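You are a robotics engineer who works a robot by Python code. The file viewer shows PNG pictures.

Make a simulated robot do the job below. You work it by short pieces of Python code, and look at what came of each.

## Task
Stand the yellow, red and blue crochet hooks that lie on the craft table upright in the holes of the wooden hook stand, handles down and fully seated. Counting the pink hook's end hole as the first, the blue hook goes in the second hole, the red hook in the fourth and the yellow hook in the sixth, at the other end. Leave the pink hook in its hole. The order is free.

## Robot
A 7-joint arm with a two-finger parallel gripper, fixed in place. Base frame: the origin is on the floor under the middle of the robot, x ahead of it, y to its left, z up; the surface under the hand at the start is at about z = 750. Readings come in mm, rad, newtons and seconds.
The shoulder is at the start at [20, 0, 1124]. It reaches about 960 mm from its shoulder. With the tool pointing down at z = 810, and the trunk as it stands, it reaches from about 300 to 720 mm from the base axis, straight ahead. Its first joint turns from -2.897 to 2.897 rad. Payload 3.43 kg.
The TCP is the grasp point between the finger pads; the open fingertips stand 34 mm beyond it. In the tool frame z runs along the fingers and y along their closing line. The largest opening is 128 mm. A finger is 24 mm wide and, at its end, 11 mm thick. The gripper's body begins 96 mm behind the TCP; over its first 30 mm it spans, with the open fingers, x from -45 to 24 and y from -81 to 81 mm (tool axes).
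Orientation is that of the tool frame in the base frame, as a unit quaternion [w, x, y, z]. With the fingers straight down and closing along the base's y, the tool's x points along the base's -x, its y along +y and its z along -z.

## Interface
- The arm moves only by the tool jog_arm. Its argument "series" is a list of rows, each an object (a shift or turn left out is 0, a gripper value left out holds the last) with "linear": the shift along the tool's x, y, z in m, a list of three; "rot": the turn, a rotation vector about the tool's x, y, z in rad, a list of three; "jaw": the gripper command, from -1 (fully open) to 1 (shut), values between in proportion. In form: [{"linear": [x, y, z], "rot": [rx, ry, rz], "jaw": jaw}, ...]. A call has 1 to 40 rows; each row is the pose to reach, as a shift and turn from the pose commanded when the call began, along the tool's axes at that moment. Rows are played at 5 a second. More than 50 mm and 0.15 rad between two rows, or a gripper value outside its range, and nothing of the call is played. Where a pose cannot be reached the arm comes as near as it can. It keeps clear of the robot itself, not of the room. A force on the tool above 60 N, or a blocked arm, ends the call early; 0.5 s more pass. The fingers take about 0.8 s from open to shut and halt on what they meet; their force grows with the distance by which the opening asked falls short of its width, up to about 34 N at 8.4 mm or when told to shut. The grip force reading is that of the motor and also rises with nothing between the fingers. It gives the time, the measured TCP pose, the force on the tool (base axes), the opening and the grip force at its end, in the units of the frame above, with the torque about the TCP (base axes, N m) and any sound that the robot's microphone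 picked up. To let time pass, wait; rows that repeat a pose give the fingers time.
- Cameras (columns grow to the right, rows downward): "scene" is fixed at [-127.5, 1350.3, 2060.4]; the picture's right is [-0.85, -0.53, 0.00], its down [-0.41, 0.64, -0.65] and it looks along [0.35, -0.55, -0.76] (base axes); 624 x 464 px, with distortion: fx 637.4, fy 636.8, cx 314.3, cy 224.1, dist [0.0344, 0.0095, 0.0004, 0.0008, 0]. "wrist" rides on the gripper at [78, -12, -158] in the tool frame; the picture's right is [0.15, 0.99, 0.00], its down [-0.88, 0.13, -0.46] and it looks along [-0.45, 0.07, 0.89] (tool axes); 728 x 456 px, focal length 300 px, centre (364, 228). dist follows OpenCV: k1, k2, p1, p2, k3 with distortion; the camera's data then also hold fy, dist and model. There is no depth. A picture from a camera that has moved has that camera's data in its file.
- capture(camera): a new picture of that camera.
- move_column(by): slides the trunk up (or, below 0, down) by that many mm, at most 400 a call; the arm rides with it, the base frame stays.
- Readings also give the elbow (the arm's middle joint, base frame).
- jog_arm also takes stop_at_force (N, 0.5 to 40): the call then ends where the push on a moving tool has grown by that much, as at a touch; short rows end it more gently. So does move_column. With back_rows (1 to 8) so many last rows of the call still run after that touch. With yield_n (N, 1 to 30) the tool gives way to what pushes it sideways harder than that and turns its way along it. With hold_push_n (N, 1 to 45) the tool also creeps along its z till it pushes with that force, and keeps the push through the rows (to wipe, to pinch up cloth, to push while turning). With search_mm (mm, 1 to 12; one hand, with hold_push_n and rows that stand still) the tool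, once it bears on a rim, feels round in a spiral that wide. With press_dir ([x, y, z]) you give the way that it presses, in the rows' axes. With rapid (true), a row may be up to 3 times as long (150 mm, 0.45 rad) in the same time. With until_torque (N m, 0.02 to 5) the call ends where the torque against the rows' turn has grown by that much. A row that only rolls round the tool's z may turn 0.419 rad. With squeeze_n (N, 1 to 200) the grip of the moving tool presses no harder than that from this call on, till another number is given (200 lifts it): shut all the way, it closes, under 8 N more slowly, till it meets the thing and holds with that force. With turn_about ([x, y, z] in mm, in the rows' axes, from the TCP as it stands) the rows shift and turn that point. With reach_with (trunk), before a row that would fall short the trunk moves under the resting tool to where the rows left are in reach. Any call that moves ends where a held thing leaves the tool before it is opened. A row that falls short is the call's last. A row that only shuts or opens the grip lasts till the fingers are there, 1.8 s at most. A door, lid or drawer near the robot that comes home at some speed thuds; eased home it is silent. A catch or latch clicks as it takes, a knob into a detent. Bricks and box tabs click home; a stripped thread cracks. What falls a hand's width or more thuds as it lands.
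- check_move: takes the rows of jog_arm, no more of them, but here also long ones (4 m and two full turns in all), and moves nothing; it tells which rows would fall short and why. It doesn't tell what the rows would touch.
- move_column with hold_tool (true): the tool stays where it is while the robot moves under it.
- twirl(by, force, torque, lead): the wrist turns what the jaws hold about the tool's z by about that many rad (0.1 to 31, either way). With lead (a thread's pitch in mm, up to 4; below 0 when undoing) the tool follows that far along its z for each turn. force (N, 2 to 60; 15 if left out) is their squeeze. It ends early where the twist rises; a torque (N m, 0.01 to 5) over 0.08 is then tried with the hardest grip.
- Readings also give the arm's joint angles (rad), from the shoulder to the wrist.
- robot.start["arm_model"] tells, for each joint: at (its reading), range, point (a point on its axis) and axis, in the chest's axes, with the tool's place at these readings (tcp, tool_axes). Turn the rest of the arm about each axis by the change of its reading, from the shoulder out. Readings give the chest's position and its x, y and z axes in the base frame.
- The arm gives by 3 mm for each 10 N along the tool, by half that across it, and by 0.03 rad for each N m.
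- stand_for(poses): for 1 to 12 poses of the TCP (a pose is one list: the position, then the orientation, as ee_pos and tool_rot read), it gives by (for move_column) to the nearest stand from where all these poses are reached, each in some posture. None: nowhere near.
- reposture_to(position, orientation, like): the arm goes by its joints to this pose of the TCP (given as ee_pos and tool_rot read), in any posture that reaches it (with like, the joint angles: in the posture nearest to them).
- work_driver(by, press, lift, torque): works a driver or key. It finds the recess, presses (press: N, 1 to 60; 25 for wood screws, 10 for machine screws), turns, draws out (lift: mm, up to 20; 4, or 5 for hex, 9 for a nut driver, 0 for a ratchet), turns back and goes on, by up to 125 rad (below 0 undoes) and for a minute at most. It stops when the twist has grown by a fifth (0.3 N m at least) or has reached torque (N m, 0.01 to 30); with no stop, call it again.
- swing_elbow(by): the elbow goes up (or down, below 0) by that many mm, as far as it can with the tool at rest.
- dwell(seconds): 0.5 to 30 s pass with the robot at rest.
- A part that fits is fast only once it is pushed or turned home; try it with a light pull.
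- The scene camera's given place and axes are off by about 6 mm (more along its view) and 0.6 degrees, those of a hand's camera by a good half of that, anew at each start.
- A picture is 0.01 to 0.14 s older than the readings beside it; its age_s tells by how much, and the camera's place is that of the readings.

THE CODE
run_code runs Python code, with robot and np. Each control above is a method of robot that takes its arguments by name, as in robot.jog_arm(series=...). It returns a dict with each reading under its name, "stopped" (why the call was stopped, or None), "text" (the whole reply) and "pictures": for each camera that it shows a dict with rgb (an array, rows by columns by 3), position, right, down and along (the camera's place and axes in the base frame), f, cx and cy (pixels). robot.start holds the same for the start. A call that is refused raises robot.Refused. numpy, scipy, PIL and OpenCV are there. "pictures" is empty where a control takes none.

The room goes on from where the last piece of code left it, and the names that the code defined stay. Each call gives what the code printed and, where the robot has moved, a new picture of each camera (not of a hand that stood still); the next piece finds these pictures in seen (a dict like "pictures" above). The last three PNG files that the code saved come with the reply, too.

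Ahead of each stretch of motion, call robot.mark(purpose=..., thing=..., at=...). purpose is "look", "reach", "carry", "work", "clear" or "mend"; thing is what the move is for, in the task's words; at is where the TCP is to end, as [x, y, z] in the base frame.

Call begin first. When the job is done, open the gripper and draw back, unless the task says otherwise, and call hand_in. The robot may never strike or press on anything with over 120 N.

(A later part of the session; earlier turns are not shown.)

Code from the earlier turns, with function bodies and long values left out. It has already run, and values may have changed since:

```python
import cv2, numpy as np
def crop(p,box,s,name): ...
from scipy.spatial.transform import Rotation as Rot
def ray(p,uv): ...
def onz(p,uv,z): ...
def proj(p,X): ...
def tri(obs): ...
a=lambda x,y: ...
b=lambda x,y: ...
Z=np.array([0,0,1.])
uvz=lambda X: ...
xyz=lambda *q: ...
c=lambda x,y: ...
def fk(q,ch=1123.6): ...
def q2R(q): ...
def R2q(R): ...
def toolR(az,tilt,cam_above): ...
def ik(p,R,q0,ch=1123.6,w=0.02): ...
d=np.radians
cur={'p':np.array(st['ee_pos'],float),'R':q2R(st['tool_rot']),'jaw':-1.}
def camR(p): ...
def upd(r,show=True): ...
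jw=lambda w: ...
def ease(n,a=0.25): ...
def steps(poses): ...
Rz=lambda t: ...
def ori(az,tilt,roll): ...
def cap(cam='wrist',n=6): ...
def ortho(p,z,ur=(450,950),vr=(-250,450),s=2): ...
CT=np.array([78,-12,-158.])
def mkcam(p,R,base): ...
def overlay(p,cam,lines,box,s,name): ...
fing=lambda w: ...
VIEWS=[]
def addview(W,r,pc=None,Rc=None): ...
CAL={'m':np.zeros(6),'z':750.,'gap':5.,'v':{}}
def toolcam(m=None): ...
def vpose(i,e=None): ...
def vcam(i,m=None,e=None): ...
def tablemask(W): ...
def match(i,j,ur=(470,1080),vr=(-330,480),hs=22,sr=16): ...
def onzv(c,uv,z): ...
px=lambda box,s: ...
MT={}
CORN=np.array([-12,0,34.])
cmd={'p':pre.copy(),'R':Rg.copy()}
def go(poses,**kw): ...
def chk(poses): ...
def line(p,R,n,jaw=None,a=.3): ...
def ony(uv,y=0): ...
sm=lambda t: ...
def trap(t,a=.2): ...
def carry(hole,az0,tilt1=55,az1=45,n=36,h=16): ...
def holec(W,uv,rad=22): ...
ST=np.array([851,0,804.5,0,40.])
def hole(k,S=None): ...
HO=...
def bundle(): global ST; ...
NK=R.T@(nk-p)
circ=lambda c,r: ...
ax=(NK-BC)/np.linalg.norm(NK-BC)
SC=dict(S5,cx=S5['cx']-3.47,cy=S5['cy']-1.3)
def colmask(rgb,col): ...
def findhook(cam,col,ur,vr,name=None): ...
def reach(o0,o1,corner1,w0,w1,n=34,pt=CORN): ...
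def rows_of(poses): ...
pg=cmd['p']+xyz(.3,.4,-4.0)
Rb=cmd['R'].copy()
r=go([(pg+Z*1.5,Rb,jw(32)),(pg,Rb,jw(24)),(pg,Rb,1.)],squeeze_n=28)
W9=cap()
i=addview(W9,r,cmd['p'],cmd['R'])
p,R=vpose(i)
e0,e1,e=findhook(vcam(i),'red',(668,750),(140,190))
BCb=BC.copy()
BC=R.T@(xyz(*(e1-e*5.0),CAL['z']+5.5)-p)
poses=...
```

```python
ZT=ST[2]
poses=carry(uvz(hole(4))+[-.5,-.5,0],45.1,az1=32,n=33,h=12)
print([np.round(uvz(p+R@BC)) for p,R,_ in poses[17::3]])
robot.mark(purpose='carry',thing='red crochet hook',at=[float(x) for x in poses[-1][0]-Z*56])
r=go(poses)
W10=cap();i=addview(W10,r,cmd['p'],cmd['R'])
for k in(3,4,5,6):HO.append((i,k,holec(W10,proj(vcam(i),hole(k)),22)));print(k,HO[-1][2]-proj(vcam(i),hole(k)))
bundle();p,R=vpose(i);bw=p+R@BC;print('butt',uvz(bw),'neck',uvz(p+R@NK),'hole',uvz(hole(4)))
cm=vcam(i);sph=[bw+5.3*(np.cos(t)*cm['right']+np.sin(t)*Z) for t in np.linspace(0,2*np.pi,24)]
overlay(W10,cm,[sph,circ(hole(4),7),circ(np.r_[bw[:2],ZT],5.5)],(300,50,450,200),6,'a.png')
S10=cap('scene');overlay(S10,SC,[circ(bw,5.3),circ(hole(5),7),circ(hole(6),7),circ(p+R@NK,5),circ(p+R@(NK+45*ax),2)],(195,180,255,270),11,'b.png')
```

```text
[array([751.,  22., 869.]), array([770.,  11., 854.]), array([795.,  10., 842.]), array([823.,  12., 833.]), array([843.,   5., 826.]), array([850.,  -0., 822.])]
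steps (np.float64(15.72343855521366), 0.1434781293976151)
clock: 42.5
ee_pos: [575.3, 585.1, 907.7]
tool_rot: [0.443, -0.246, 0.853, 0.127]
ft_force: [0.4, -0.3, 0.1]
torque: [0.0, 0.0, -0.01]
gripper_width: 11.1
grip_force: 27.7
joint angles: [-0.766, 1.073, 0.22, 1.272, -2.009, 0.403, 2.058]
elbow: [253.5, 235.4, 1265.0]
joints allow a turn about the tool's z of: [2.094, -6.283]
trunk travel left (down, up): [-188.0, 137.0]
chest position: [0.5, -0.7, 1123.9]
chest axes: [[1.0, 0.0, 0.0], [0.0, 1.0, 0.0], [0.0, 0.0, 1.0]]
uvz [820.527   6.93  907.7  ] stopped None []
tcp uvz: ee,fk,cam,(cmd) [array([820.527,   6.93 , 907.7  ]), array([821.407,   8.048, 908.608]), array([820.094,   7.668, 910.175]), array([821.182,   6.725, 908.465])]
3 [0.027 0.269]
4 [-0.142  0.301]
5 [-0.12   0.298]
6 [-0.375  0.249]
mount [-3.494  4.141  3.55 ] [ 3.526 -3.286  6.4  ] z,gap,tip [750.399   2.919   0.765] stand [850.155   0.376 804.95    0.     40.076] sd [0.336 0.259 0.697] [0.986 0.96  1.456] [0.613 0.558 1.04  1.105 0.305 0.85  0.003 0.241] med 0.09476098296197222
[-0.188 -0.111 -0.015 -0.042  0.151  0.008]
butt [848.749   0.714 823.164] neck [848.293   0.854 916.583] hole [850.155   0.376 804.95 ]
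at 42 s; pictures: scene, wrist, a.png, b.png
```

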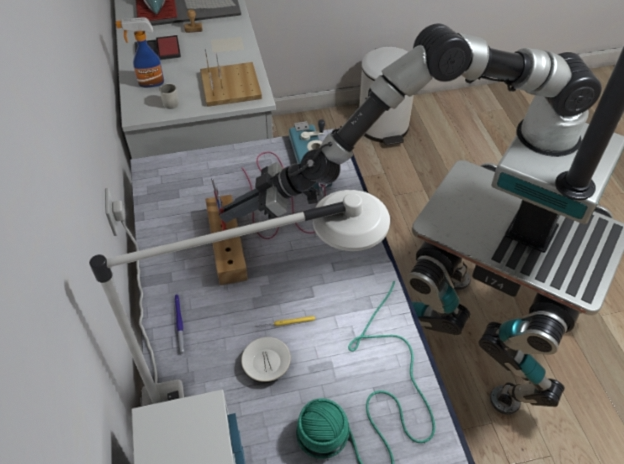

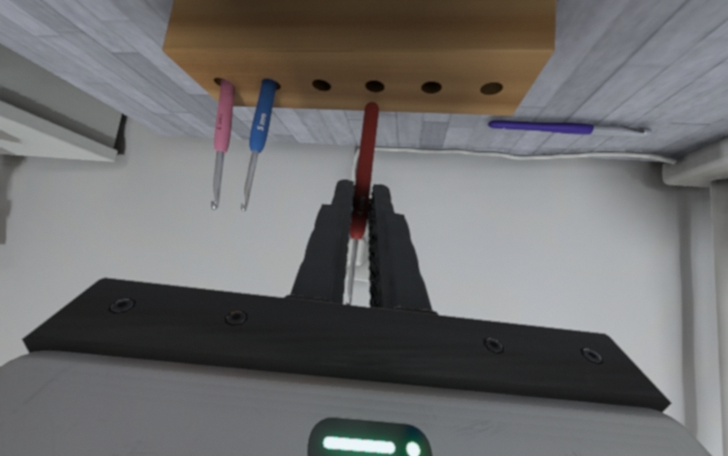

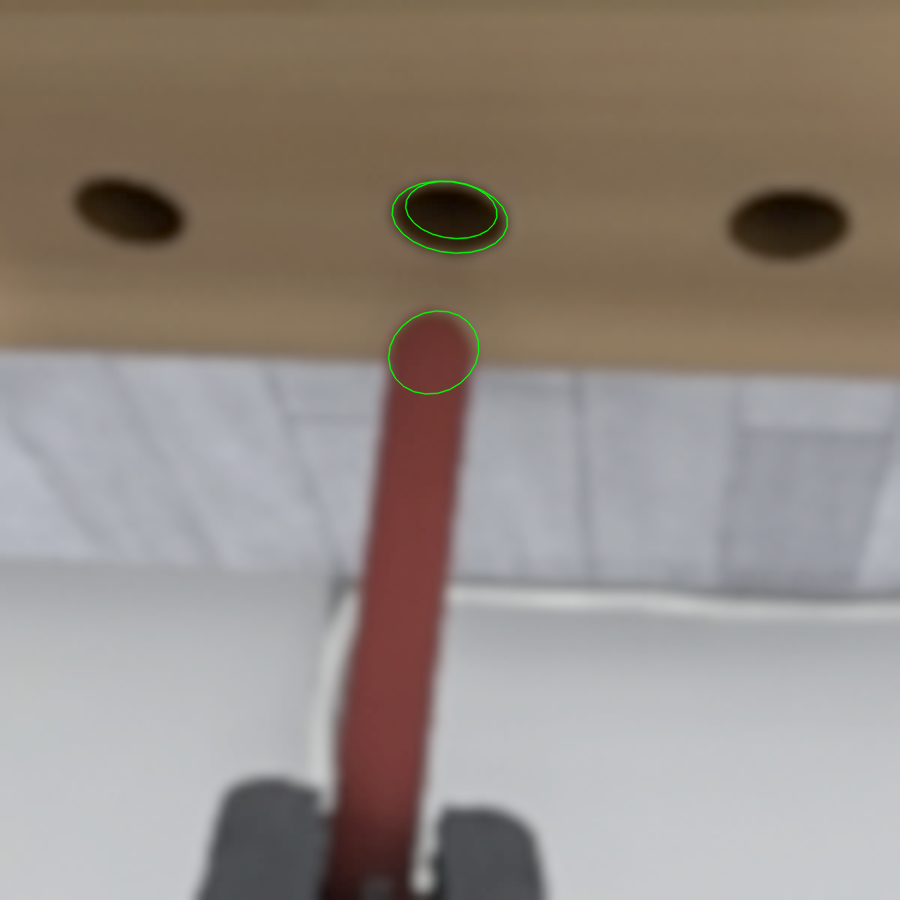

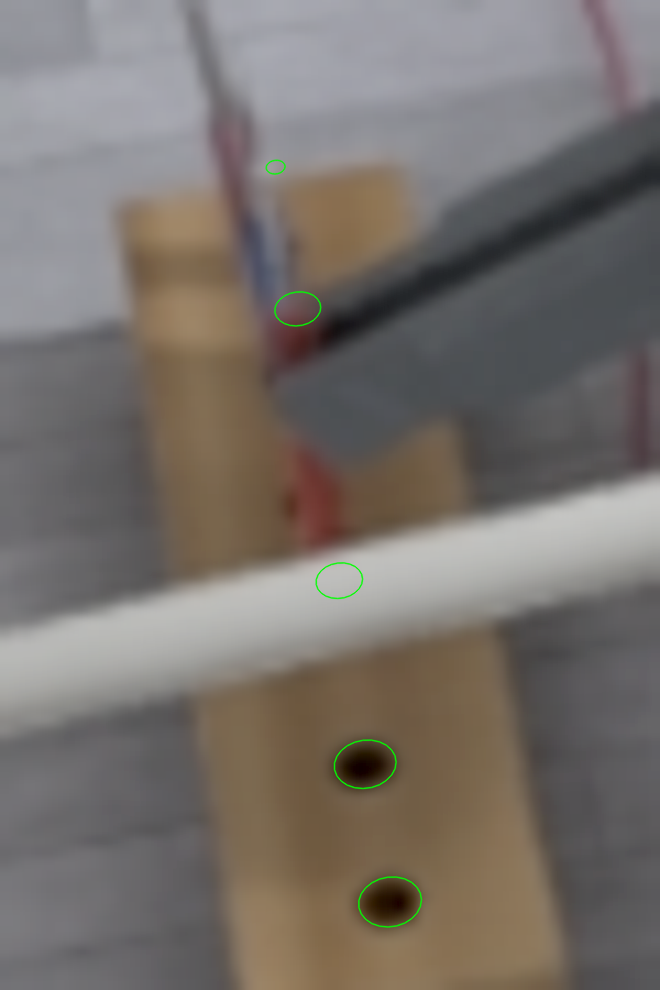

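```python
p0=cmd['p'].copy();R0_=cmd['R'].copy();corr=xyz(.5,0,0)
zs=[3,7.5,12,15.5,19,23,27.5,32,36.5,41,45.5,49.5,52.5,55,57,59,61,63,65]
r=go([(p0+corr*min(1,z/10)-Z*z,R0_,None) for z in zs],stop_at_force=3.0)
W11=cap();i=addview(W11,r,None,R0_)
for k in(3,5,6):HO.append((i,k,holec(W11,proj(vcam(i),hole(k)),22)));print(k,HO[-1][2]-proj(vcam(i),hole(k)))
bundle();p,R=vpose(i);print('butt',uvz(p+R@BC),'neck',uvz(p+R@NK));drop=vpose(i-1)[0][2]-p[2];print(drop)
crop(W11,(190,100,490,320),4,'a.png')
```

```text
steps (np.float64(4.505621488762677), 0.0)
clock: 46.6
ee_pos: [576.7, 584.9, 851.8]
tool_rot: [0.444, -0.246, 0.852, 0.127]
ft_force: [-0.1, 0.1, 0.4]
torque: [0.04, -0.04, 0.01]
gripper_width: 11.1
grip_force: 27.5
joint angles: [-0.75, 1.199, 0.253, 1.213, -2.162, 0.443, 2.171]
elbow: [269.2, 245.5, 1221.6]
joints allow a turn about the tool's z of: [1.92, -6.283]
trunk travel left (down, up): [-188.0, 137.0]
chest position: [0.5, -0.7, 1123.9]
chest axes: [[1.0, 0.0, 0.0], [0.0, 1.0, 0.0], [0.0, 0.0, 1.0]]
stopped in row 18: the force on the tool changed by as much as was asked; the commanded pose now lies on the row's line, as far along as the tool got
uvz [821.375   5.798 851.8  ] stopped stopped in row 18: the force on the tool changed by as much as was asked; the commanded pose now lies on the row's line, as far along as the tool got []
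tcp uvz: ee,fk,cam,(cmd) [array([821.375,   5.798, 851.8  ]), array([822.47 ,   7.431, 850.449]), array([820.946,   8.15 , 852.186])]
3 [ 6.22  -9.846]
5 [ 0.995 -0.152]
6 [ 0.89  -0.127]
mount [-3.472  4.192  3.37 ] [ 4.211 -3.538  5.165] z,gap,tip [750.449   2.929   0.572] stand [850.745   0.428 804.579   0.002  40.167] sd [0.336 0.259 0.695] [0.98  0.959 1.445] [0.615 0.556 1.014 1.086 0.307 0.823 0.003 0.237] med 0.09769966718160106
[-0.321 -1.233  0.57  -1.168 -0.93   0.22 ]
butt [848.624  -0.032 766.414] neck [848.122   0.317 859.832]
56.6622828944046
at 47 s; pictures: scene, wrist, a.png
```

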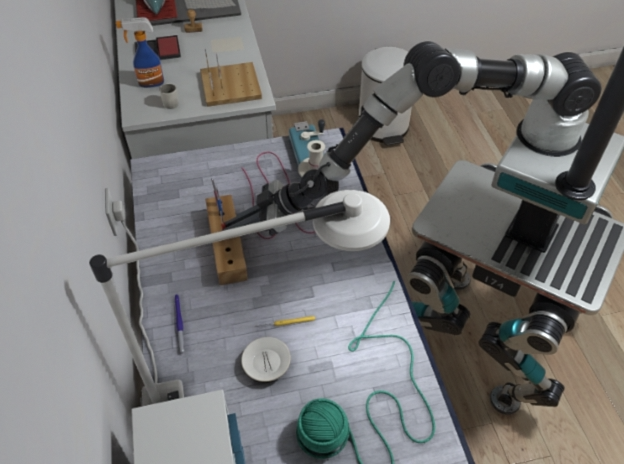

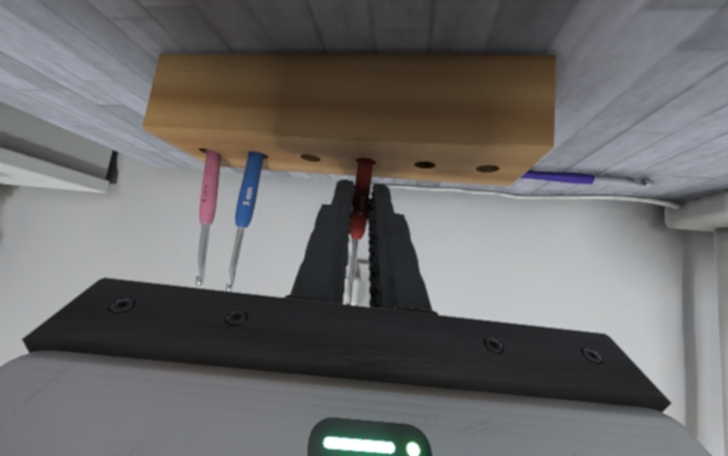

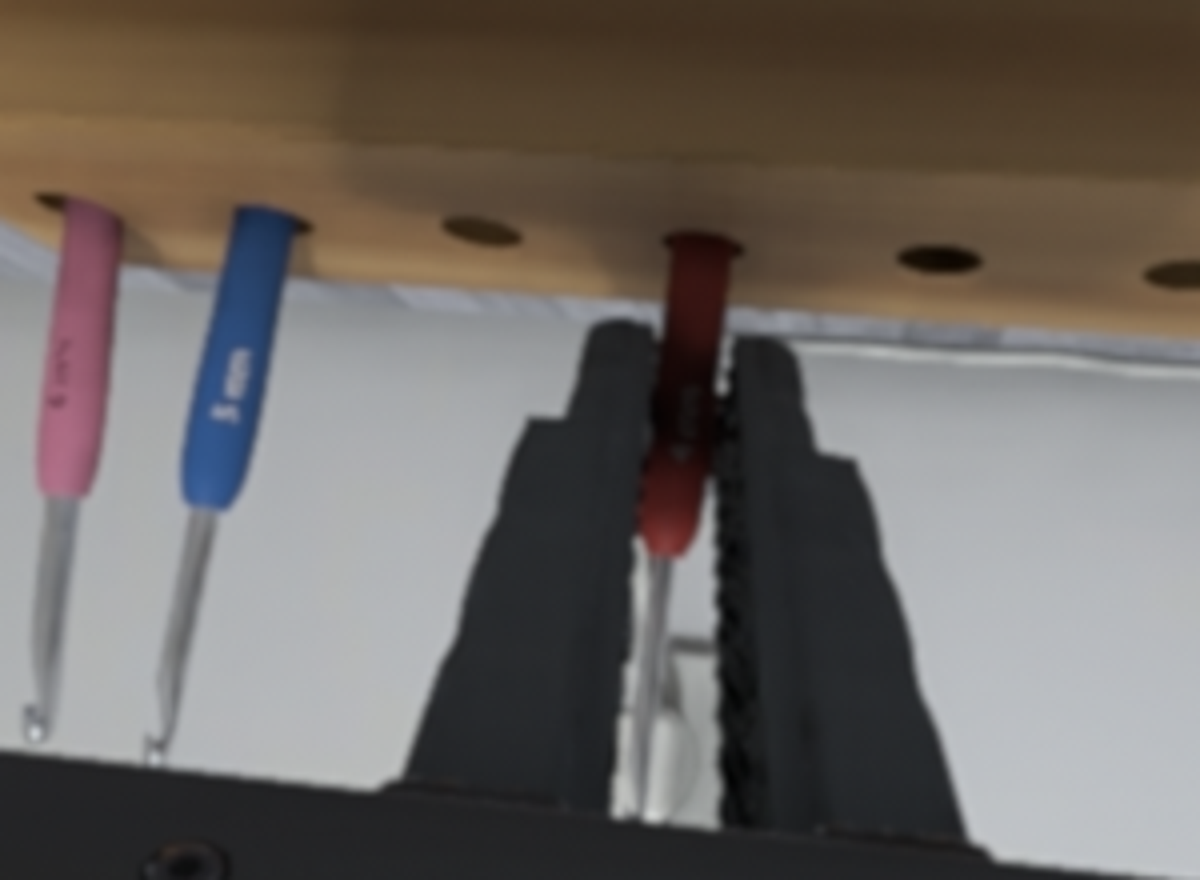

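```python
HO[:]=[h for h in HO if not(h[0]==i and h[1]==3)]
cmd['p']=p0+corr-Z*57;cmd['R']=R0_.copy()
back=cmd['p']-cmd['R'][:,2]*50
robot.mark(purpose='clear',thing='red crochet hook',at=[float(x) for x in back])
r=go([(cmd['p'],cmd['R'],jw(22))]+line(back,cmd['R'],5,jw(22)))
W12=cap();i=addview(W12,r,cmd['p'],cmd['R']);crop(W12,(190,60,560,320),3.5,'a.png')
for k in(5,6):HO.append((i,k,holec(W12,proj(vcam(i),hole(k)),14)));print(k,HO[-1][2]-proj(vcam(i),hole(k)))
bundle()
for k in(7,8):YH=findhook(vcam(k),'yellow',(650,790),(225,275))
CORN2=np.array([12,0,34.])
for tl in(0,5,10,15,20):
    R=ori(42,tl,0);pp=xyz(745,245.5,751)-R@(CORN2 if tl else np.array([0,0,34.]))
    print(tl,robot.stand_for(poses=[[float(x) for x in pp]+R2q(R)])['text'])
```

```text
steps (np.float64(14.28571428571431), 0.0)
clock: 48.4
ee_pos: [541.2, 564.4, 880.7]
tool_rot: [0.444, -0.246, 0.852, 0.128]
ft_force: [-0.4, -0.7, -0.5]
torque: [-0.03, 0.0, -0.01]
gripper_width: 22.1
grip_force: 0.0
joint angles: [-0.719, 1.061, 0.304, 1.442, -2.255, 0.527, 2.276]
elbow: [263.9, 226.8, 1268.8]
joints allow a turn about the tool's z of: [1.92, -6.283]
trunk travel left (down, up): [-188.0, 137.0]
chest position: [0.5, -0.7, 1123.9]
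chest axes: [[1.0, 0.0, 0.0], [0.0, 1.0, 0.0001], [0.0, -0.0001, 1.0]]
uvz [781.777  16.405 880.7  ] stopped None []
tcp uvz: ee,fk,cam,(cmd) [array([781.777,  16.405, 880.7  ]), array([782.537,  17.08 , 879.77 ]), array([782.299,  15.939, 880.907]), array([781.774,  15.939, 880.144])]
5 [-1.031  0.643]
6 [-0.961  0.784]
mount [-3.493  4.132  3.534] [ 3.49  -3.241  6.416] z,gap,tip [750.414   2.928   0.772] stand [850.116   0.393 805.014   0.     40.068] sd [0.334 0.257 0.692] [0.971 0.957 1.408] [0.61  0.556 1.04  1.024 0.286 0.763 0.003 0.218] med 0.09545399077715899
[-0.446  0.263 -0.355 -0.119  0.121  0.254]
yellow ends [676.357 249.384] [775.955 244.142] az 41.986918863496214 w 10.94774128278212
yellow ends [676.376 249.345] [775.976 244.139] az 42.00804287511826 w 11.026348103903317
0 by: None
5 by: None
10 by: None
15 by: None
20 by: None
at 48 s; pictures: scene, wrist, a.png
```

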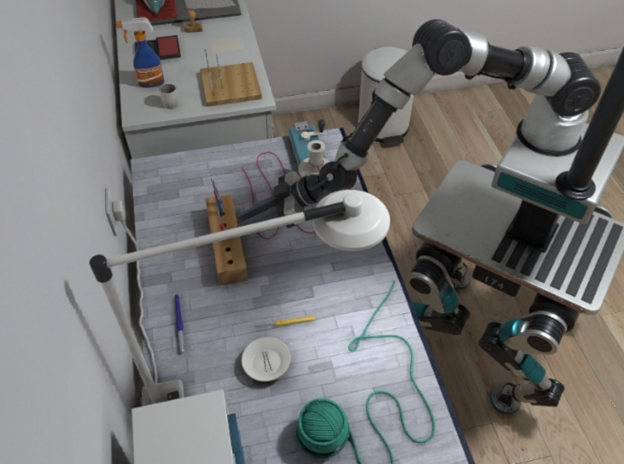

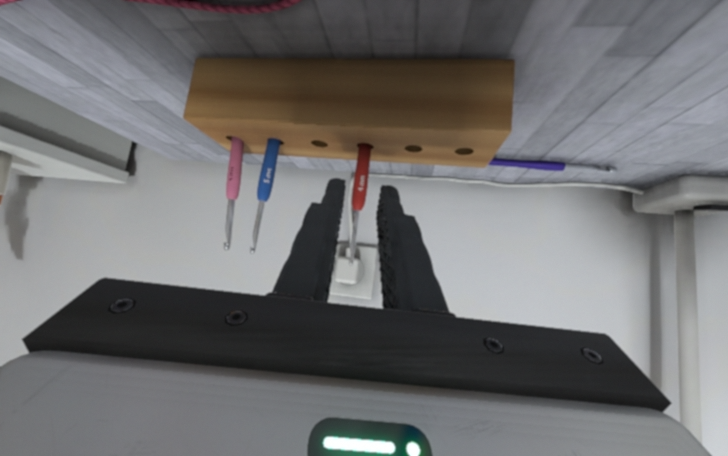

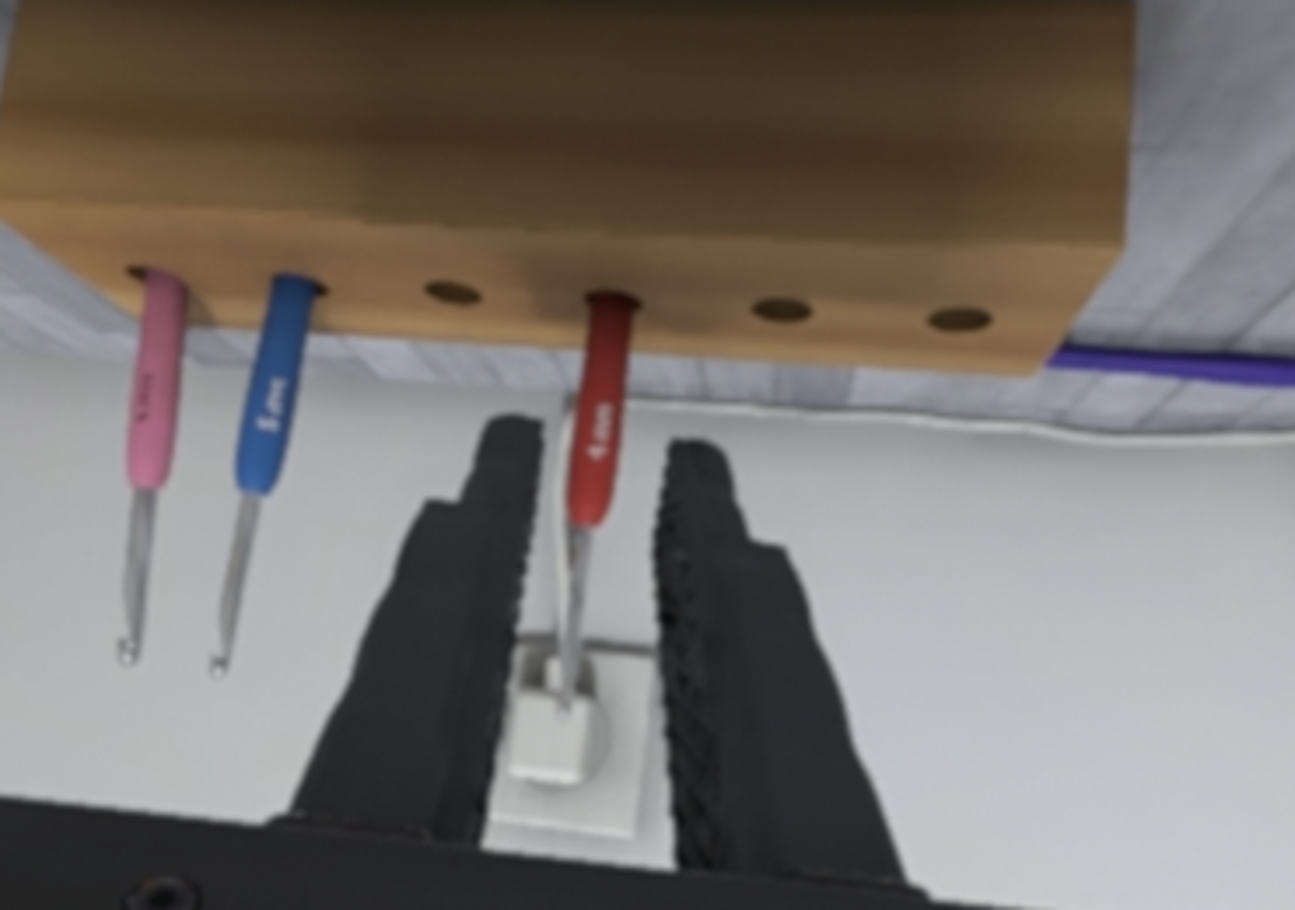

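```python
def yplan(tl,ug,place,phi,az1):
    save=dict(cmd);out={}
    vg=249.36+(ug-676.4)*np.tan(d(-3))
    def fin(k,P): out[k]=P;cmd['p'],cmd['R']=P[-1][0],P[-1][1]
    fin('reach',reach((32,55,0),(42,tl,0),(ug,vg,755),22,40,n=17,pt=CORN2))
    cmd['p']=cmd['p']-4*Z
    fin('move',ymove(tl,place,phi))
    cmd['p']=cmd['p']-4*Z
    hd=uvz([np.cos(d(phi)),np.sin(d(phi)),0])
    fin('regrip',yregrip(tl,phi,np.r_[place,755]-hd*(80.7-(ug-676.4))))
    cmd['p']=cmd['p']-4*Z
    fin('carry',carry(uvz(hole(6)),phi,az1=az1,n=26,h=12))
    out['ins']=[(cmd['p']-Z*60,cmd['R'],None)]
    cmd.update(save);return out
def ymove(tl,place,phi,n=17):
    g0=uvz(cmd['p']+cmd['R']@CORN2);g1=np.r_[place,g0[2]+4];P=[]
    for k in range(1,n+1):
        t=k/n;s=trap((t-.05)/.87,.22);R=ori(42+(phi+180-42)*s,tl,0)
        g=g0+(g1-g0)*s;g[2]+=35*(sm(t/.35)-sm((t-.6)/.4));P.append((xyz(g)-R@CORN2,R,None))
    return P
def yregrip(tl,phi,c1,n=10,phi1=None):
    phi1=phi if phi1 is None else phi1
    E=np.array([0,0,34.]);R1=ori(phi1,35,-180);g0=cmd['p']+cmd['R']@E;g1=xyz(c1)-R1@CORN+R1@E;z0=(cmd['p']+cmd['R']@CORN2)[2];P=[]
    for k in range(1,n+1):
        t=k/n;s=trap(t,.22);R=ori(phi+(phi1-phi)*s,-tl+(35+tl)*s,-180);p=g0+(g1-g0)*s-R@E
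        low=min((p+R@CORN)[2],(p+R@CORN2)[2]);p=p+Z*(z0+(c1[2]-z0)*sm(t)+9*np.sin(np.pi*t)-low);P.append((p,R,jw(40)))
    return P
for tl,ug,place,phi,az1 in[(22,722,(600,85),-45,36),(26,724,(600,85),-45,36),(26,724,(590,70),-45,36),(26,724,(600,80),-30,36)]:
    o=yplan(tl,ug,place,phi,az1)
    P=o['reach'][::-2][::-1]+o['move'][::-2][::-1]+o['regrip'][::-2][::-1]+o['carry'][::-2][::-1]+o['ins']
    print(tl,ug,place,phi,len(P),'wrist dist',{k:round(max(np.linalg.norm(p-R[:,2]*251-[20,0,1124]) for p,R,_ in v)) for k,v in o.items()})
    try:chk(P)
    except robot.Refused as e:print(e)
```

```text
22 722 (600, 85) -45 37 wrist dist {'reach': 675, 'move': 675, 'regrip': 665, 'carry': 666, 'ins': 632}
steps (np.float64(60.0), 0.28140223025861677)
every row is in reach
26 724 (600, 85) -45 37 wrist dist {'reach': 662, 'move': 662, 'regrip': 664, 'carry': 665, 'ins': 632}
steps (np.float64(60.0), 0.2814022302586167)
every row is in reach
26 724 (590, 70) -45 37 wrist dist {'reach': 662, 'move': 662, 'regrip': 649, 'carry': 650, 'ins': 632}
steps (np.float64(60.0), 0.2814022302586167)
every row is in reach
26 724 (600, 80) -30 37 wrist dist {'reach': 662, 'move': 662, 'regrip': 622, 'carry': 622, 'ins': 632}
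steps (np.float64(60.0), 0.32678968675194203)
every row is in reach
at 48 s; pictures: scene, wrist
```

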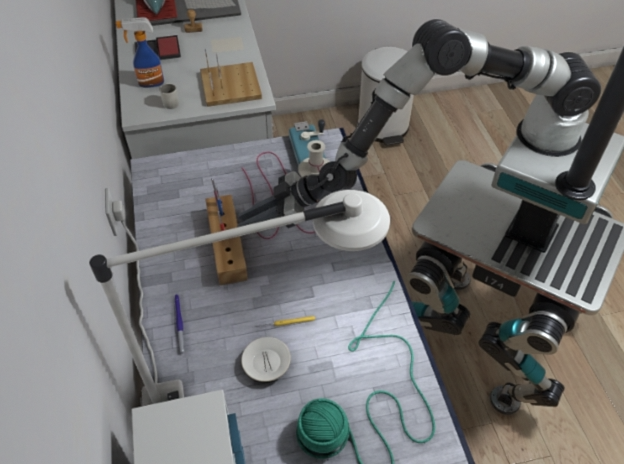

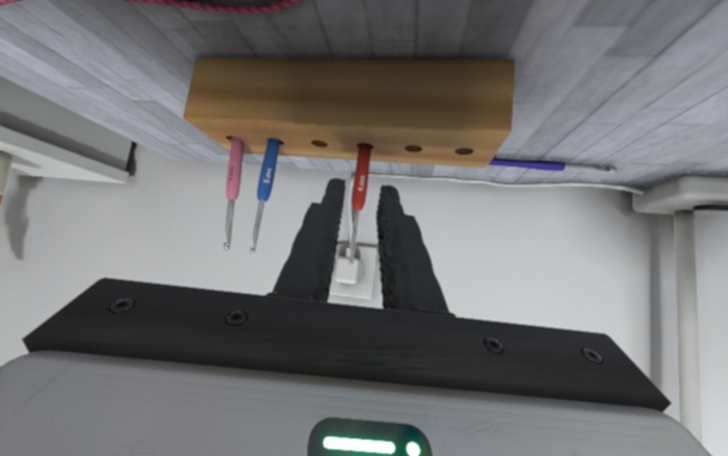

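```python
TL,UG,PLACE,PHI=24,724,(595,75),-45
o=yplan(TL,UG,PLACE,PHI,36);poses=o['reach']
print([np.round(uvz(p+R@CORN2)) for p,R,_ in poses[1::3]])
if chk(poses):
    robot.mark(purpose='reach',thing='yellow crochet hook',at=[float(x) for x in poses[-1][0]-Z*4])
    r=go(poses)
    W13=cap();i=addview(W13,r,cmd['p'],cmd['R'])
    for k in(0,1,3,7):MT[k,i]=match(k,i);print(len(MT[k,i]))
    bundle();p,R=vpose(i);print('corner',uvz(p+R@CORN2),'az',np.degrees(np.arctan2(R[1,1],R[0,1]))-90,'y axis',R[:,1])
    findhook(vcam(i),'yellow',(650,790),(225,275))
```

```text
[array([798.,  25., 851.]), array([778.,  83., 851.]), array([753., 160., 851.]), array([731., 224., 831.]), array([724., 247., 782.]), array([724., 247., 755.])]
steps (np.float64(26.272831582100522), 0.06112713141502324)
every row is in reach
steps (np.float64(26.272831582100522), 0.06112713141502324)
clock: 52.2
ee_pos: [334.0, 685.2, 790.4]
tool_rot: [0.195, -0.351, 0.913, 0.077]
ft_force: [-0.1, -0.4, -0.9]
torque: [0.01, 0.0, -0.02]
gripper_width: 40.0
grip_force: 0.0
joint angles: [-0.953, 1.349, 0.586, 0.916, -1.093, 0.763, 1.019]
elbow: [209.5, 301.8, 1174.4]
joints allow a turn about the tool's z of: [2.094, -4.014]
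trunk travel left (down, up): [-188.0, 137.0]
chest position: [0.5, -0.7, 1123.9]
chest axes: [[1.0, 0.0, 0.0], [0.0, 1.0, -0.0001], [0.0, 0.0001, 1.0]]
uvz [720.683 248.336 790.4  ] stopped None []
tcp uvz: ee,fk,cam,(cmd) [array([720.683, 248.336, 790.4  ]), array([721.771, 247.69 , 790.11 ]), array([721.398, 248.258, 792.097]), array([721.137, 247.015, 790.941])]
30
30
17
32
mount [-3.442  4.033  3.531] [ 3.161 -3.265  6.722] z,gap,tip [750.365   2.963   0.854] stand [850.121   0.364 804.986  -0.     40.081] sd [0.28  0.222 0.636] [0.766 0.808 1.219] [0.588 0.546 0.958 0.973 0.276 0.726 0.003 0.21 ] med 0.09705888437011367
[ 0.22  -0.18  -0.094 -0.085  0.199  1.084]
corner [724.191 247.671 755.366] az 42.06678372336344 y axis [-0.67   0.742  0.003]
yellow ends [675.587 249.954] [776.013 244.649] az 41.9765371575364 w 10.361735426690736
at 52 s; pictures: scene, wrist
```

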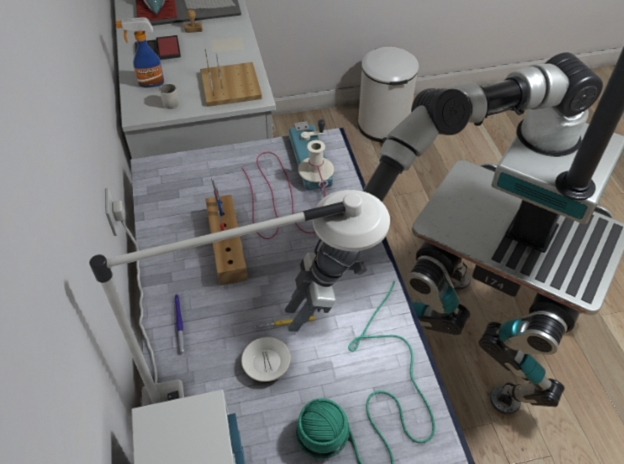

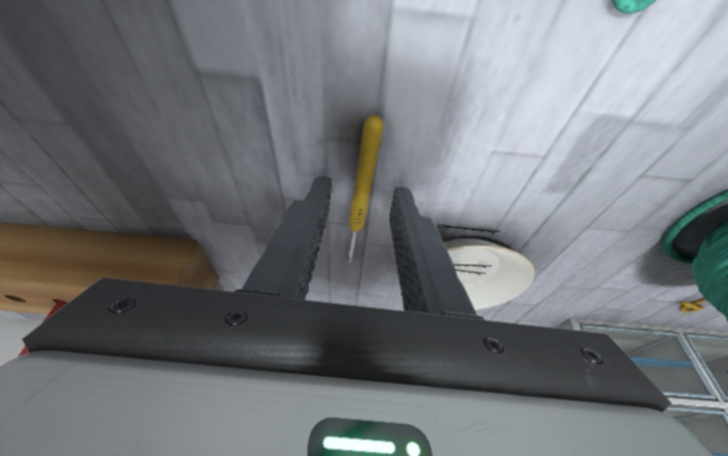

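```python
pg=cmd['p']+xyz(0,-.3,-4.3);Rb=cmd['R'].copy()
r=go([(pg+Z*1.5,Rb,jw(32)),(pg,Rb,jw(24)),(pg,Rb,1.)],squeeze_n=22)
W14=cap();crop(W14,(270,70,470,330),3,'a.png')
poses=ymove(TL,PLACE,PHI,n=18)
if 8<r['gripper_width']<13 and chk(poses):
    robot.mark(purpose='carry',thing='yellow crochet hook',at=[float(x) for x in poses[-1][0]-Z*4])
    r=go(poses)
    W15=cap();i=addview(W15,r,cmd['p'],cmd['R']);crop(W15,(270,70,470,330),3,'b.png')
    for k in(0,1,7,12):MT[k,i]=match(k,i);print(len(MT[k,i]))
    bundle();p,R=vpose(i);print('corner',uvz(p+R@CORN2),'y axis',R[:,1])
```

```text
steps (np.float64(2.8160255680656987), 0.0)
clock: 54.1
ee_pos: [335.3, 684.0, 786.4]
tool_rot: [0.195, -0.351, 0.913, 0.077]
ft_force: [-0.5, -0.3, 0.2]
torque: [0.02, -0.02, -0.02]
gripper_width: 10.4
grip_force: 18.9
joint angles: [-0.955, 1.354, 0.583, 0.915, -1.094, 0.756, 1.021]
elbow: [209.0, 304.4, 1172.9]
joints allow a turn about the tool's z of: [2.094, -4.014]
trunk travel left (down, up): [-188.0, 137.0]
chest position: [0.5, -0.7, 1123.9]
chest axes: [[1.0, 0.0, 0.0], [0.0, 1.0, 0.0], [0.0, 0.0, 1.0]]
uvz [720.754 246.568 786.4  ] stopped None []
steps (np.float64(18.88723124156135), 0.13288438651101367)
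every row is in reach
steps (np.float64(18.88723124156135), 0.13288438651101367)
clock: 58.3
ee_pos: [369.1, 472.1, 789.8]
tool_rot: [-0.079, 0.904, -0.373, -0.192]
ft_force: [-0.4, 0.5, -0.7]
torque: [-0.02, 0.03, 0.01]
gripper_width: 10.3
grip_force: 19.3
joint angles: [-0.124, 1.487, 1.176, 1.391, -1.012, 0.969, -1.079]
elbow: [373.8, 78.2, 1137.0]
joints allow a turn about the tool's z of: [5.236, -1.92]
trunk travel left (down, up): [-188.0, 137.0]
chest position: [0.6, -0.7, 1123.9]
chest axes: [[1.0, 0.0, -0.0001], [0.0, 1.0, 0.0], [0.0001, 0.0, 1.0]]
uvz [594.818  72.832 789.8  ] stopped None []
tcp uvz: ee,fk,cam,(cmd) [array([594.818,  72.832, 789.8  ]), array([595.413,  73.214, 789.633]), array([594.138,  72.746, 790.95 ]), array([595.   ,  72.133, 790.641])]
45
27
28
16
mount [-3.455  3.979  3.231] [ 3.083 -3.196  7.037] z,gap,tip [750.595   2.964   0.589] stand [849.774   0.371 805.233  -0.001  40.064] sd [0.251 0.208 0.547] [0.663 0.7   1.098] [0.53  0.544 0.895 0.93  0.269 0.695 0.003 0.206] med 0.09964625551589279
[ 0.362  0.517 -0.131 -0.424  0.033  0.189]
corner [595.066  75.67  754.493] y axis [-0.706 -0.708  0.002]
at 58 s; pictures: scene, wrist, a.png, b.png
```

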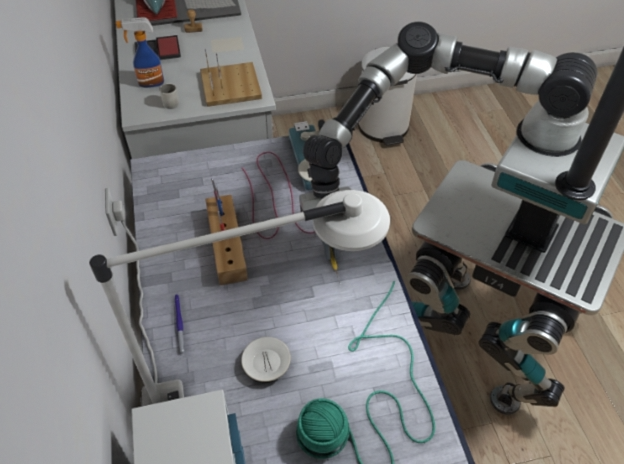

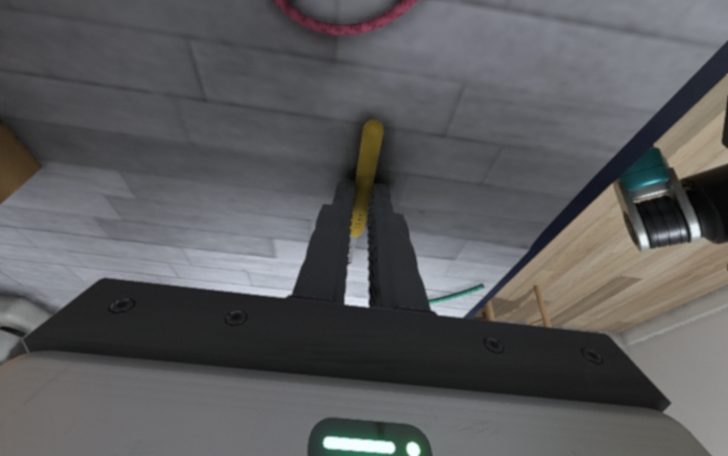

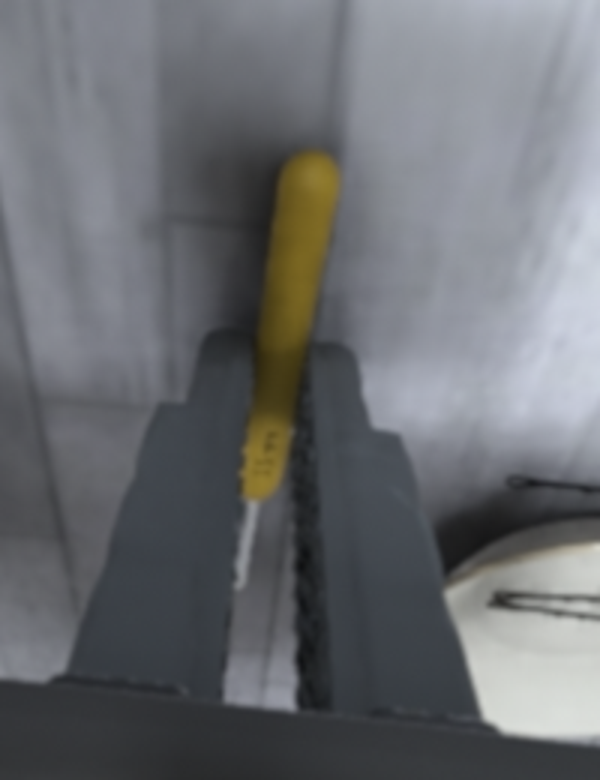

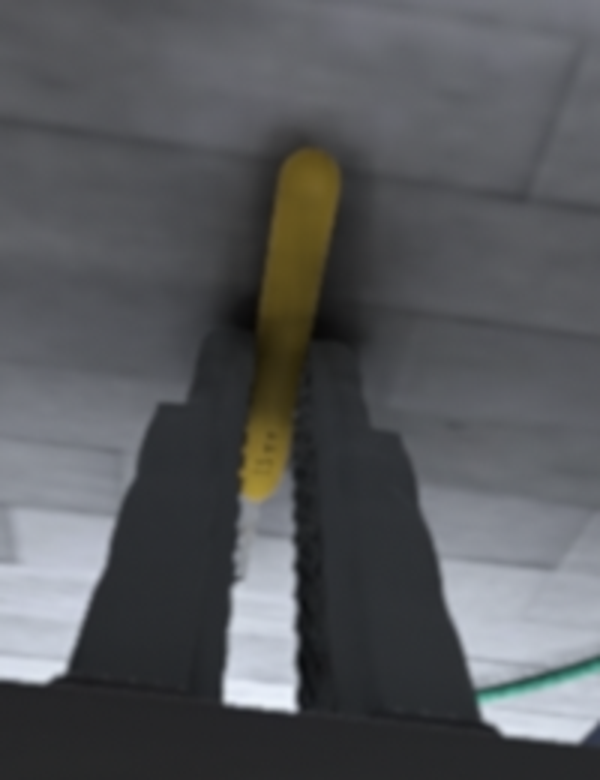

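```python
pg=cmd['p']-Z*3.3;Rb=cmd['R'].copy()
r=go([(pg+Z*1.2,Rb,None),(pg,Rb,None),(pg,Rb,jw(18))])
c1=np.array([595.0,PLACE[1]+80.7-48,755])
poses=yregrip(TL,PHI,c1,n=11)
print([np.round(min((p+R@CORN)[2],(p+R@CORN2)[2]),1) for p,R,_ in poses])
if r['gripper_width']>15 and chk(poses):
    robot.mark(purpose='reach',thing='yellow crochet hook',at=[float(x) for x in poses[-1][0]-Z*4])
    r=go(poses)
    W16=cap();i=addview(W16,r,cmd['p'],cmd['R']);crop(W16,(270,70,470,330),3,'b.png')
    for k in(0,1,7,13):MT[k,i]=match(k,i);print(len(MT[k,i]))
    bundle();p,R=vpose(i);print('corner',uvz(p+R@CORN),'y axis',uvz(R[:,1]))
    findhook(vcam(i),'yellow',(570,620),(10,150))
```

```text
steps (np.float64(2.099999999999909), 0.0)
clock: 59.2
ee_pos: [369.1, 471.4, 787.4]
tool_rot: [-0.078, 0.905, -0.373, -0.192]
ft_force: [0.2, 0.3, -0.2]
torque: [-0.01, 0.03, -0.01]
gripper_width: 18.5
grip_force: 0.1
joint angles: [-0.126, 1.489, 1.173, 1.391, -1.016, 0.963, -1.079]
elbow: [370.7, 77.5, 1138.4]
joints allow a turn about the tool's z of: [5.236, -1.92]
trunk travel left (down, up): [-188.0, 137.0]
chest position: [0.5, -0.7, 1123.9]
chest axes: [[1.0, 0.0, 0.0], [0.0, 1.0, 0.0], [0.0, 0.0, 1.0]]
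uvz [594.323  72.337 787.4  ] stopped None []
[np.float64(754.0), np.float64(756.6), np.float64(758.9), np.float64(760.7), np.float64(761.9), np.float64(762.4), np.float64(762.1), np.float64(761.1), np.float64(759.6), np.float64(757.5), np.float64(755.0)]
steps (np.float64(5.658355679591396), 0.12001681336557747)
every row is in reach
steps (np.float64(5.658355679591396), 0.12001681336557747)
clock: 61.8
ee_pos: [337.9, 503.4, 789.8]
tool_rot: [0.113, 0.883, -0.363, 0.276]
ft_force: [0.1, 0.2, 0.1]
torque: [0.0, -0.01, 0.01]
gripper_width: 40.2
grip_force: 0.0
joint angles: [-0.892, 1.386, 0.73, 1.028, -1.276, 1.492, -0.6]
elbow: [225.6, 297.3, 1164.6]
joints allow a turn about the tool's z of: [3.665, -2.269]
trunk travel left (down, up): [-188.0, 137.0]
chest position: [0.5, -0.6, 1124.0]
chest axes: [[1.0, 0.0, 0.0], [0.0, 1.0, -0.0001], [0.0, 0.0001, 1.0]]
uvz [594.889 117.026 789.8  ] stopped None []
tcp uvz: ee,fk,cam,(cmd) [array([594.889, 117.026, 789.8  ]), array([595.086, 118.561, 790.368]), array([594.211, 119.405, 791.09 ]), array([595.   , 117.372, 789.734])]
36
14
39
41
mount [-3.401  3.982  3.492] [ 2.963 -3.417  6.788] z,gap,tip [750.441   2.975   0.831] stand [850.037   0.366 805.031  -0.     40.076] sd [0.237 0.2   0.517] [0.647 0.647 1.049] [0.509 0.538 0.871 0.911 0.269 0.672 0.003 0.206] med 0.1007094697990496
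[-0.237 -0.52  -0.166  0.18   1.578  0.047]
corner [594.061 108.871 755.583] y axis [-1.    -0.004 -0.   ]
yellow ends [596.332  28.799] [596.472 127.597] az 134.91892424332138 w 12.312000086843467
at 62 s; pictures: scene, wrist, b.png
```

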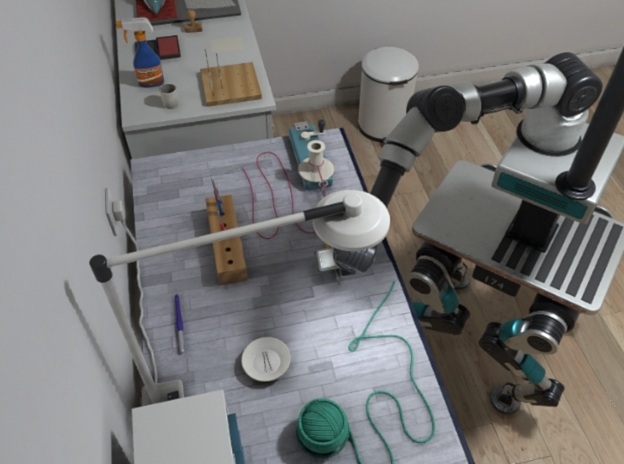

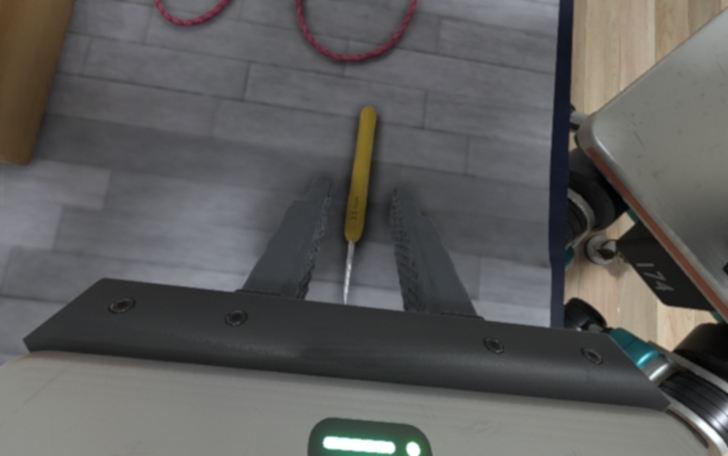

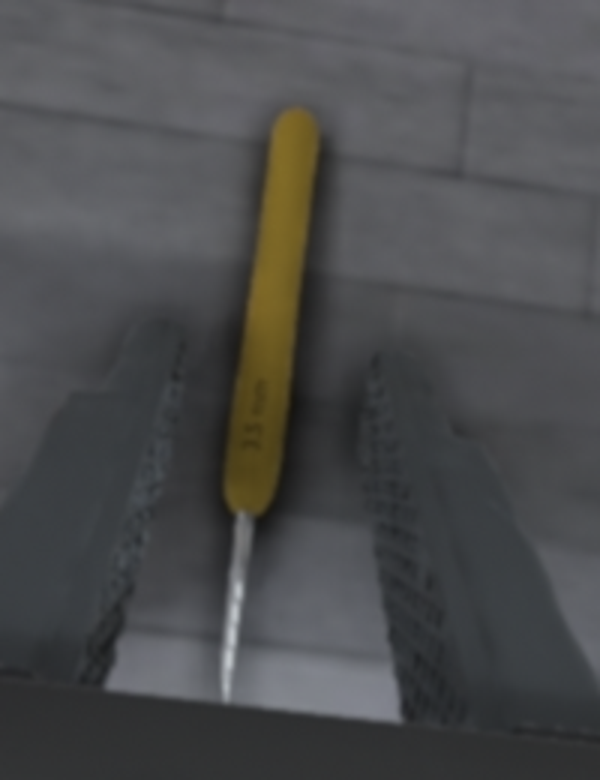

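```python
pg=cmd['p']+xyz(2.1,.4,-4.6);Rb=cmd['R'].copy()
r=go([(pg+Z*1.8,Rb,jw(32)),(pg,Rb,jw(24)),(pg,Rb,1.)],squeeze_n=28)
W17=cap();i=addview(W17,r,cmd['p'],cmd['R']);crop(W17,(270,70,470,330),4,'a.png')
for k in(7,14):MT[k,i]=match(k,i)
bundle();p,R=vpose(i);print('corner',uvz(p+R@CORN))
e0,e1,e=findhook(vcam(i),'yellow',(570,620),(10,85))
if e0[1]<e1[1]: e1,e=e0,-e
BCr=BC.copy();BC=R.T@(xyz(*(e1-e*5.2),CAL['z']+5.5)-p);print(BCr,BC)
poses=carry(uvz(hole(6))+[0,-.4,0],PHI,az1=36,n=25,h=12);pl,Rl,_=poses[-1]
for p,R,_ in poses[::2]:print(uvz(p+R@BC),uvz(p+R@CT),uvz(p-R[:,2]*251))
chk(poses+[(pl-Z*k*11,Rl,None) for k in range(1,7)])
```

```text
steps (np.float64(3.5227829907617645), 0.0)
clock: 63.2
ee_pos: [338.3, 505.2, 784.4]
tool_rot: [0.115, 0.882, -0.363, 0.278]
ft_force: [0.1, 0.6, 0.8]
torque: [-0.01, 0.0, 0.02]
gripper_width: 11.2
grip_force: 27.0
joint angles: [-0.904, 1.405, 0.723, 0.997, -1.279, 1.496, -0.613]
elbow: [223.7, 297.5, 1156.6]
joints allow a turn about the tool's z of: [3.665, -2.269]
trunk travel left (down, up): [-188.0, 137.0]
chest position: [0.5, -0.7, 1124.0]
chest axes: [[1.0, 0.0, 0.0], [0.0, 1.0, 0.0], [0.0, 0.0, 1.0]]
uvz [596.445 118.016 784.4  ] stopped None []
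tcp uvz: ee,fk,cam,(cmd) [array([596.445, 118.016, 784.4  ]), array([597.43 , 118.473, 784.931]), array([595.59 , 118.95 , 785.373]), array([597.1  , 117.772, 785.134])]
mount [-3.442  3.973  3.389] [ 3.027 -3.237  6.884] z,gap,tip [750.513   2.966   0.737] stand [849.902   0.359 805.123  -0.     40.066] sd [0.227 0.195 0.465] [0.629 0.622 1.012] [0.476 0.538 0.828 0.894 0.268 0.652 0.003 0.205] med 0.09878905761674162
[ 0.24   0.23  -0.143 -0.826 -0.935  0.786]
corner [596.554 108.756 750.26 ]
yellow ends [595.816  28.596] [596.395  85.066] az 134.41231359037528 w 11.560228103135781
[53.692 -0.245 73.382] [52.604  1.007 72.444]
[596.093  33.129 758.818] [609.1   144.503 962.154] [597.1   261.739 993.596]
[593.967  33.144 778.616] [601.257 144.085 982.472] [ 591.177  261.607 1013.523]
[592.441  32.89  809.529] [ 578.844  142.767 1013.639] [ 575.681  260.74  1044.45 ]
[599.939  32.908 841.698] [ 557.845  140.758 1042.982] [ 562.982  257.703 1077.253]
[617.689  33.409 867.524] [ 546.192  137.578 1062.346] [ 557.316  251.465 1104.57 ]
[644.404  34.898 879.734] [ 543.481  132.58  1064.644] [ 556.904  240.893 1119.096]
[678.402  38.217 872.491] [ 549.427  125.812 1044.569] [ 560.555  225.144 1114.471]
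[717.27   44.429 858.853] [ 563.199  118.131 1016.171] [ 567.448  203.887 1102.802]
[757.655  54.459 847.185] [582.847 110.861 989.24 ] [ 576.874  177.38  1091.301]
[795.393  68.57  838.015] [605.141 105.1   966.032] [ 588.012  146.467 1079.488]
[825.014  79.545 830.749] [626.304 101.486 948.866] [ 601.393  122.652 1066.376]
[843.427  80.82  825.038] [641.461  99.639 938.061] [ 613.226  116.261 1055.55 ]
[849.94   80.091 822.393] [647.074  99.052 933.767] [ 617.896  115.823 1051.004]
steps (np.float64(19.360455669786656), 0.1428540048815922)
every row is in reach
at 63 s; pictures: scene, wrist, a.png
```

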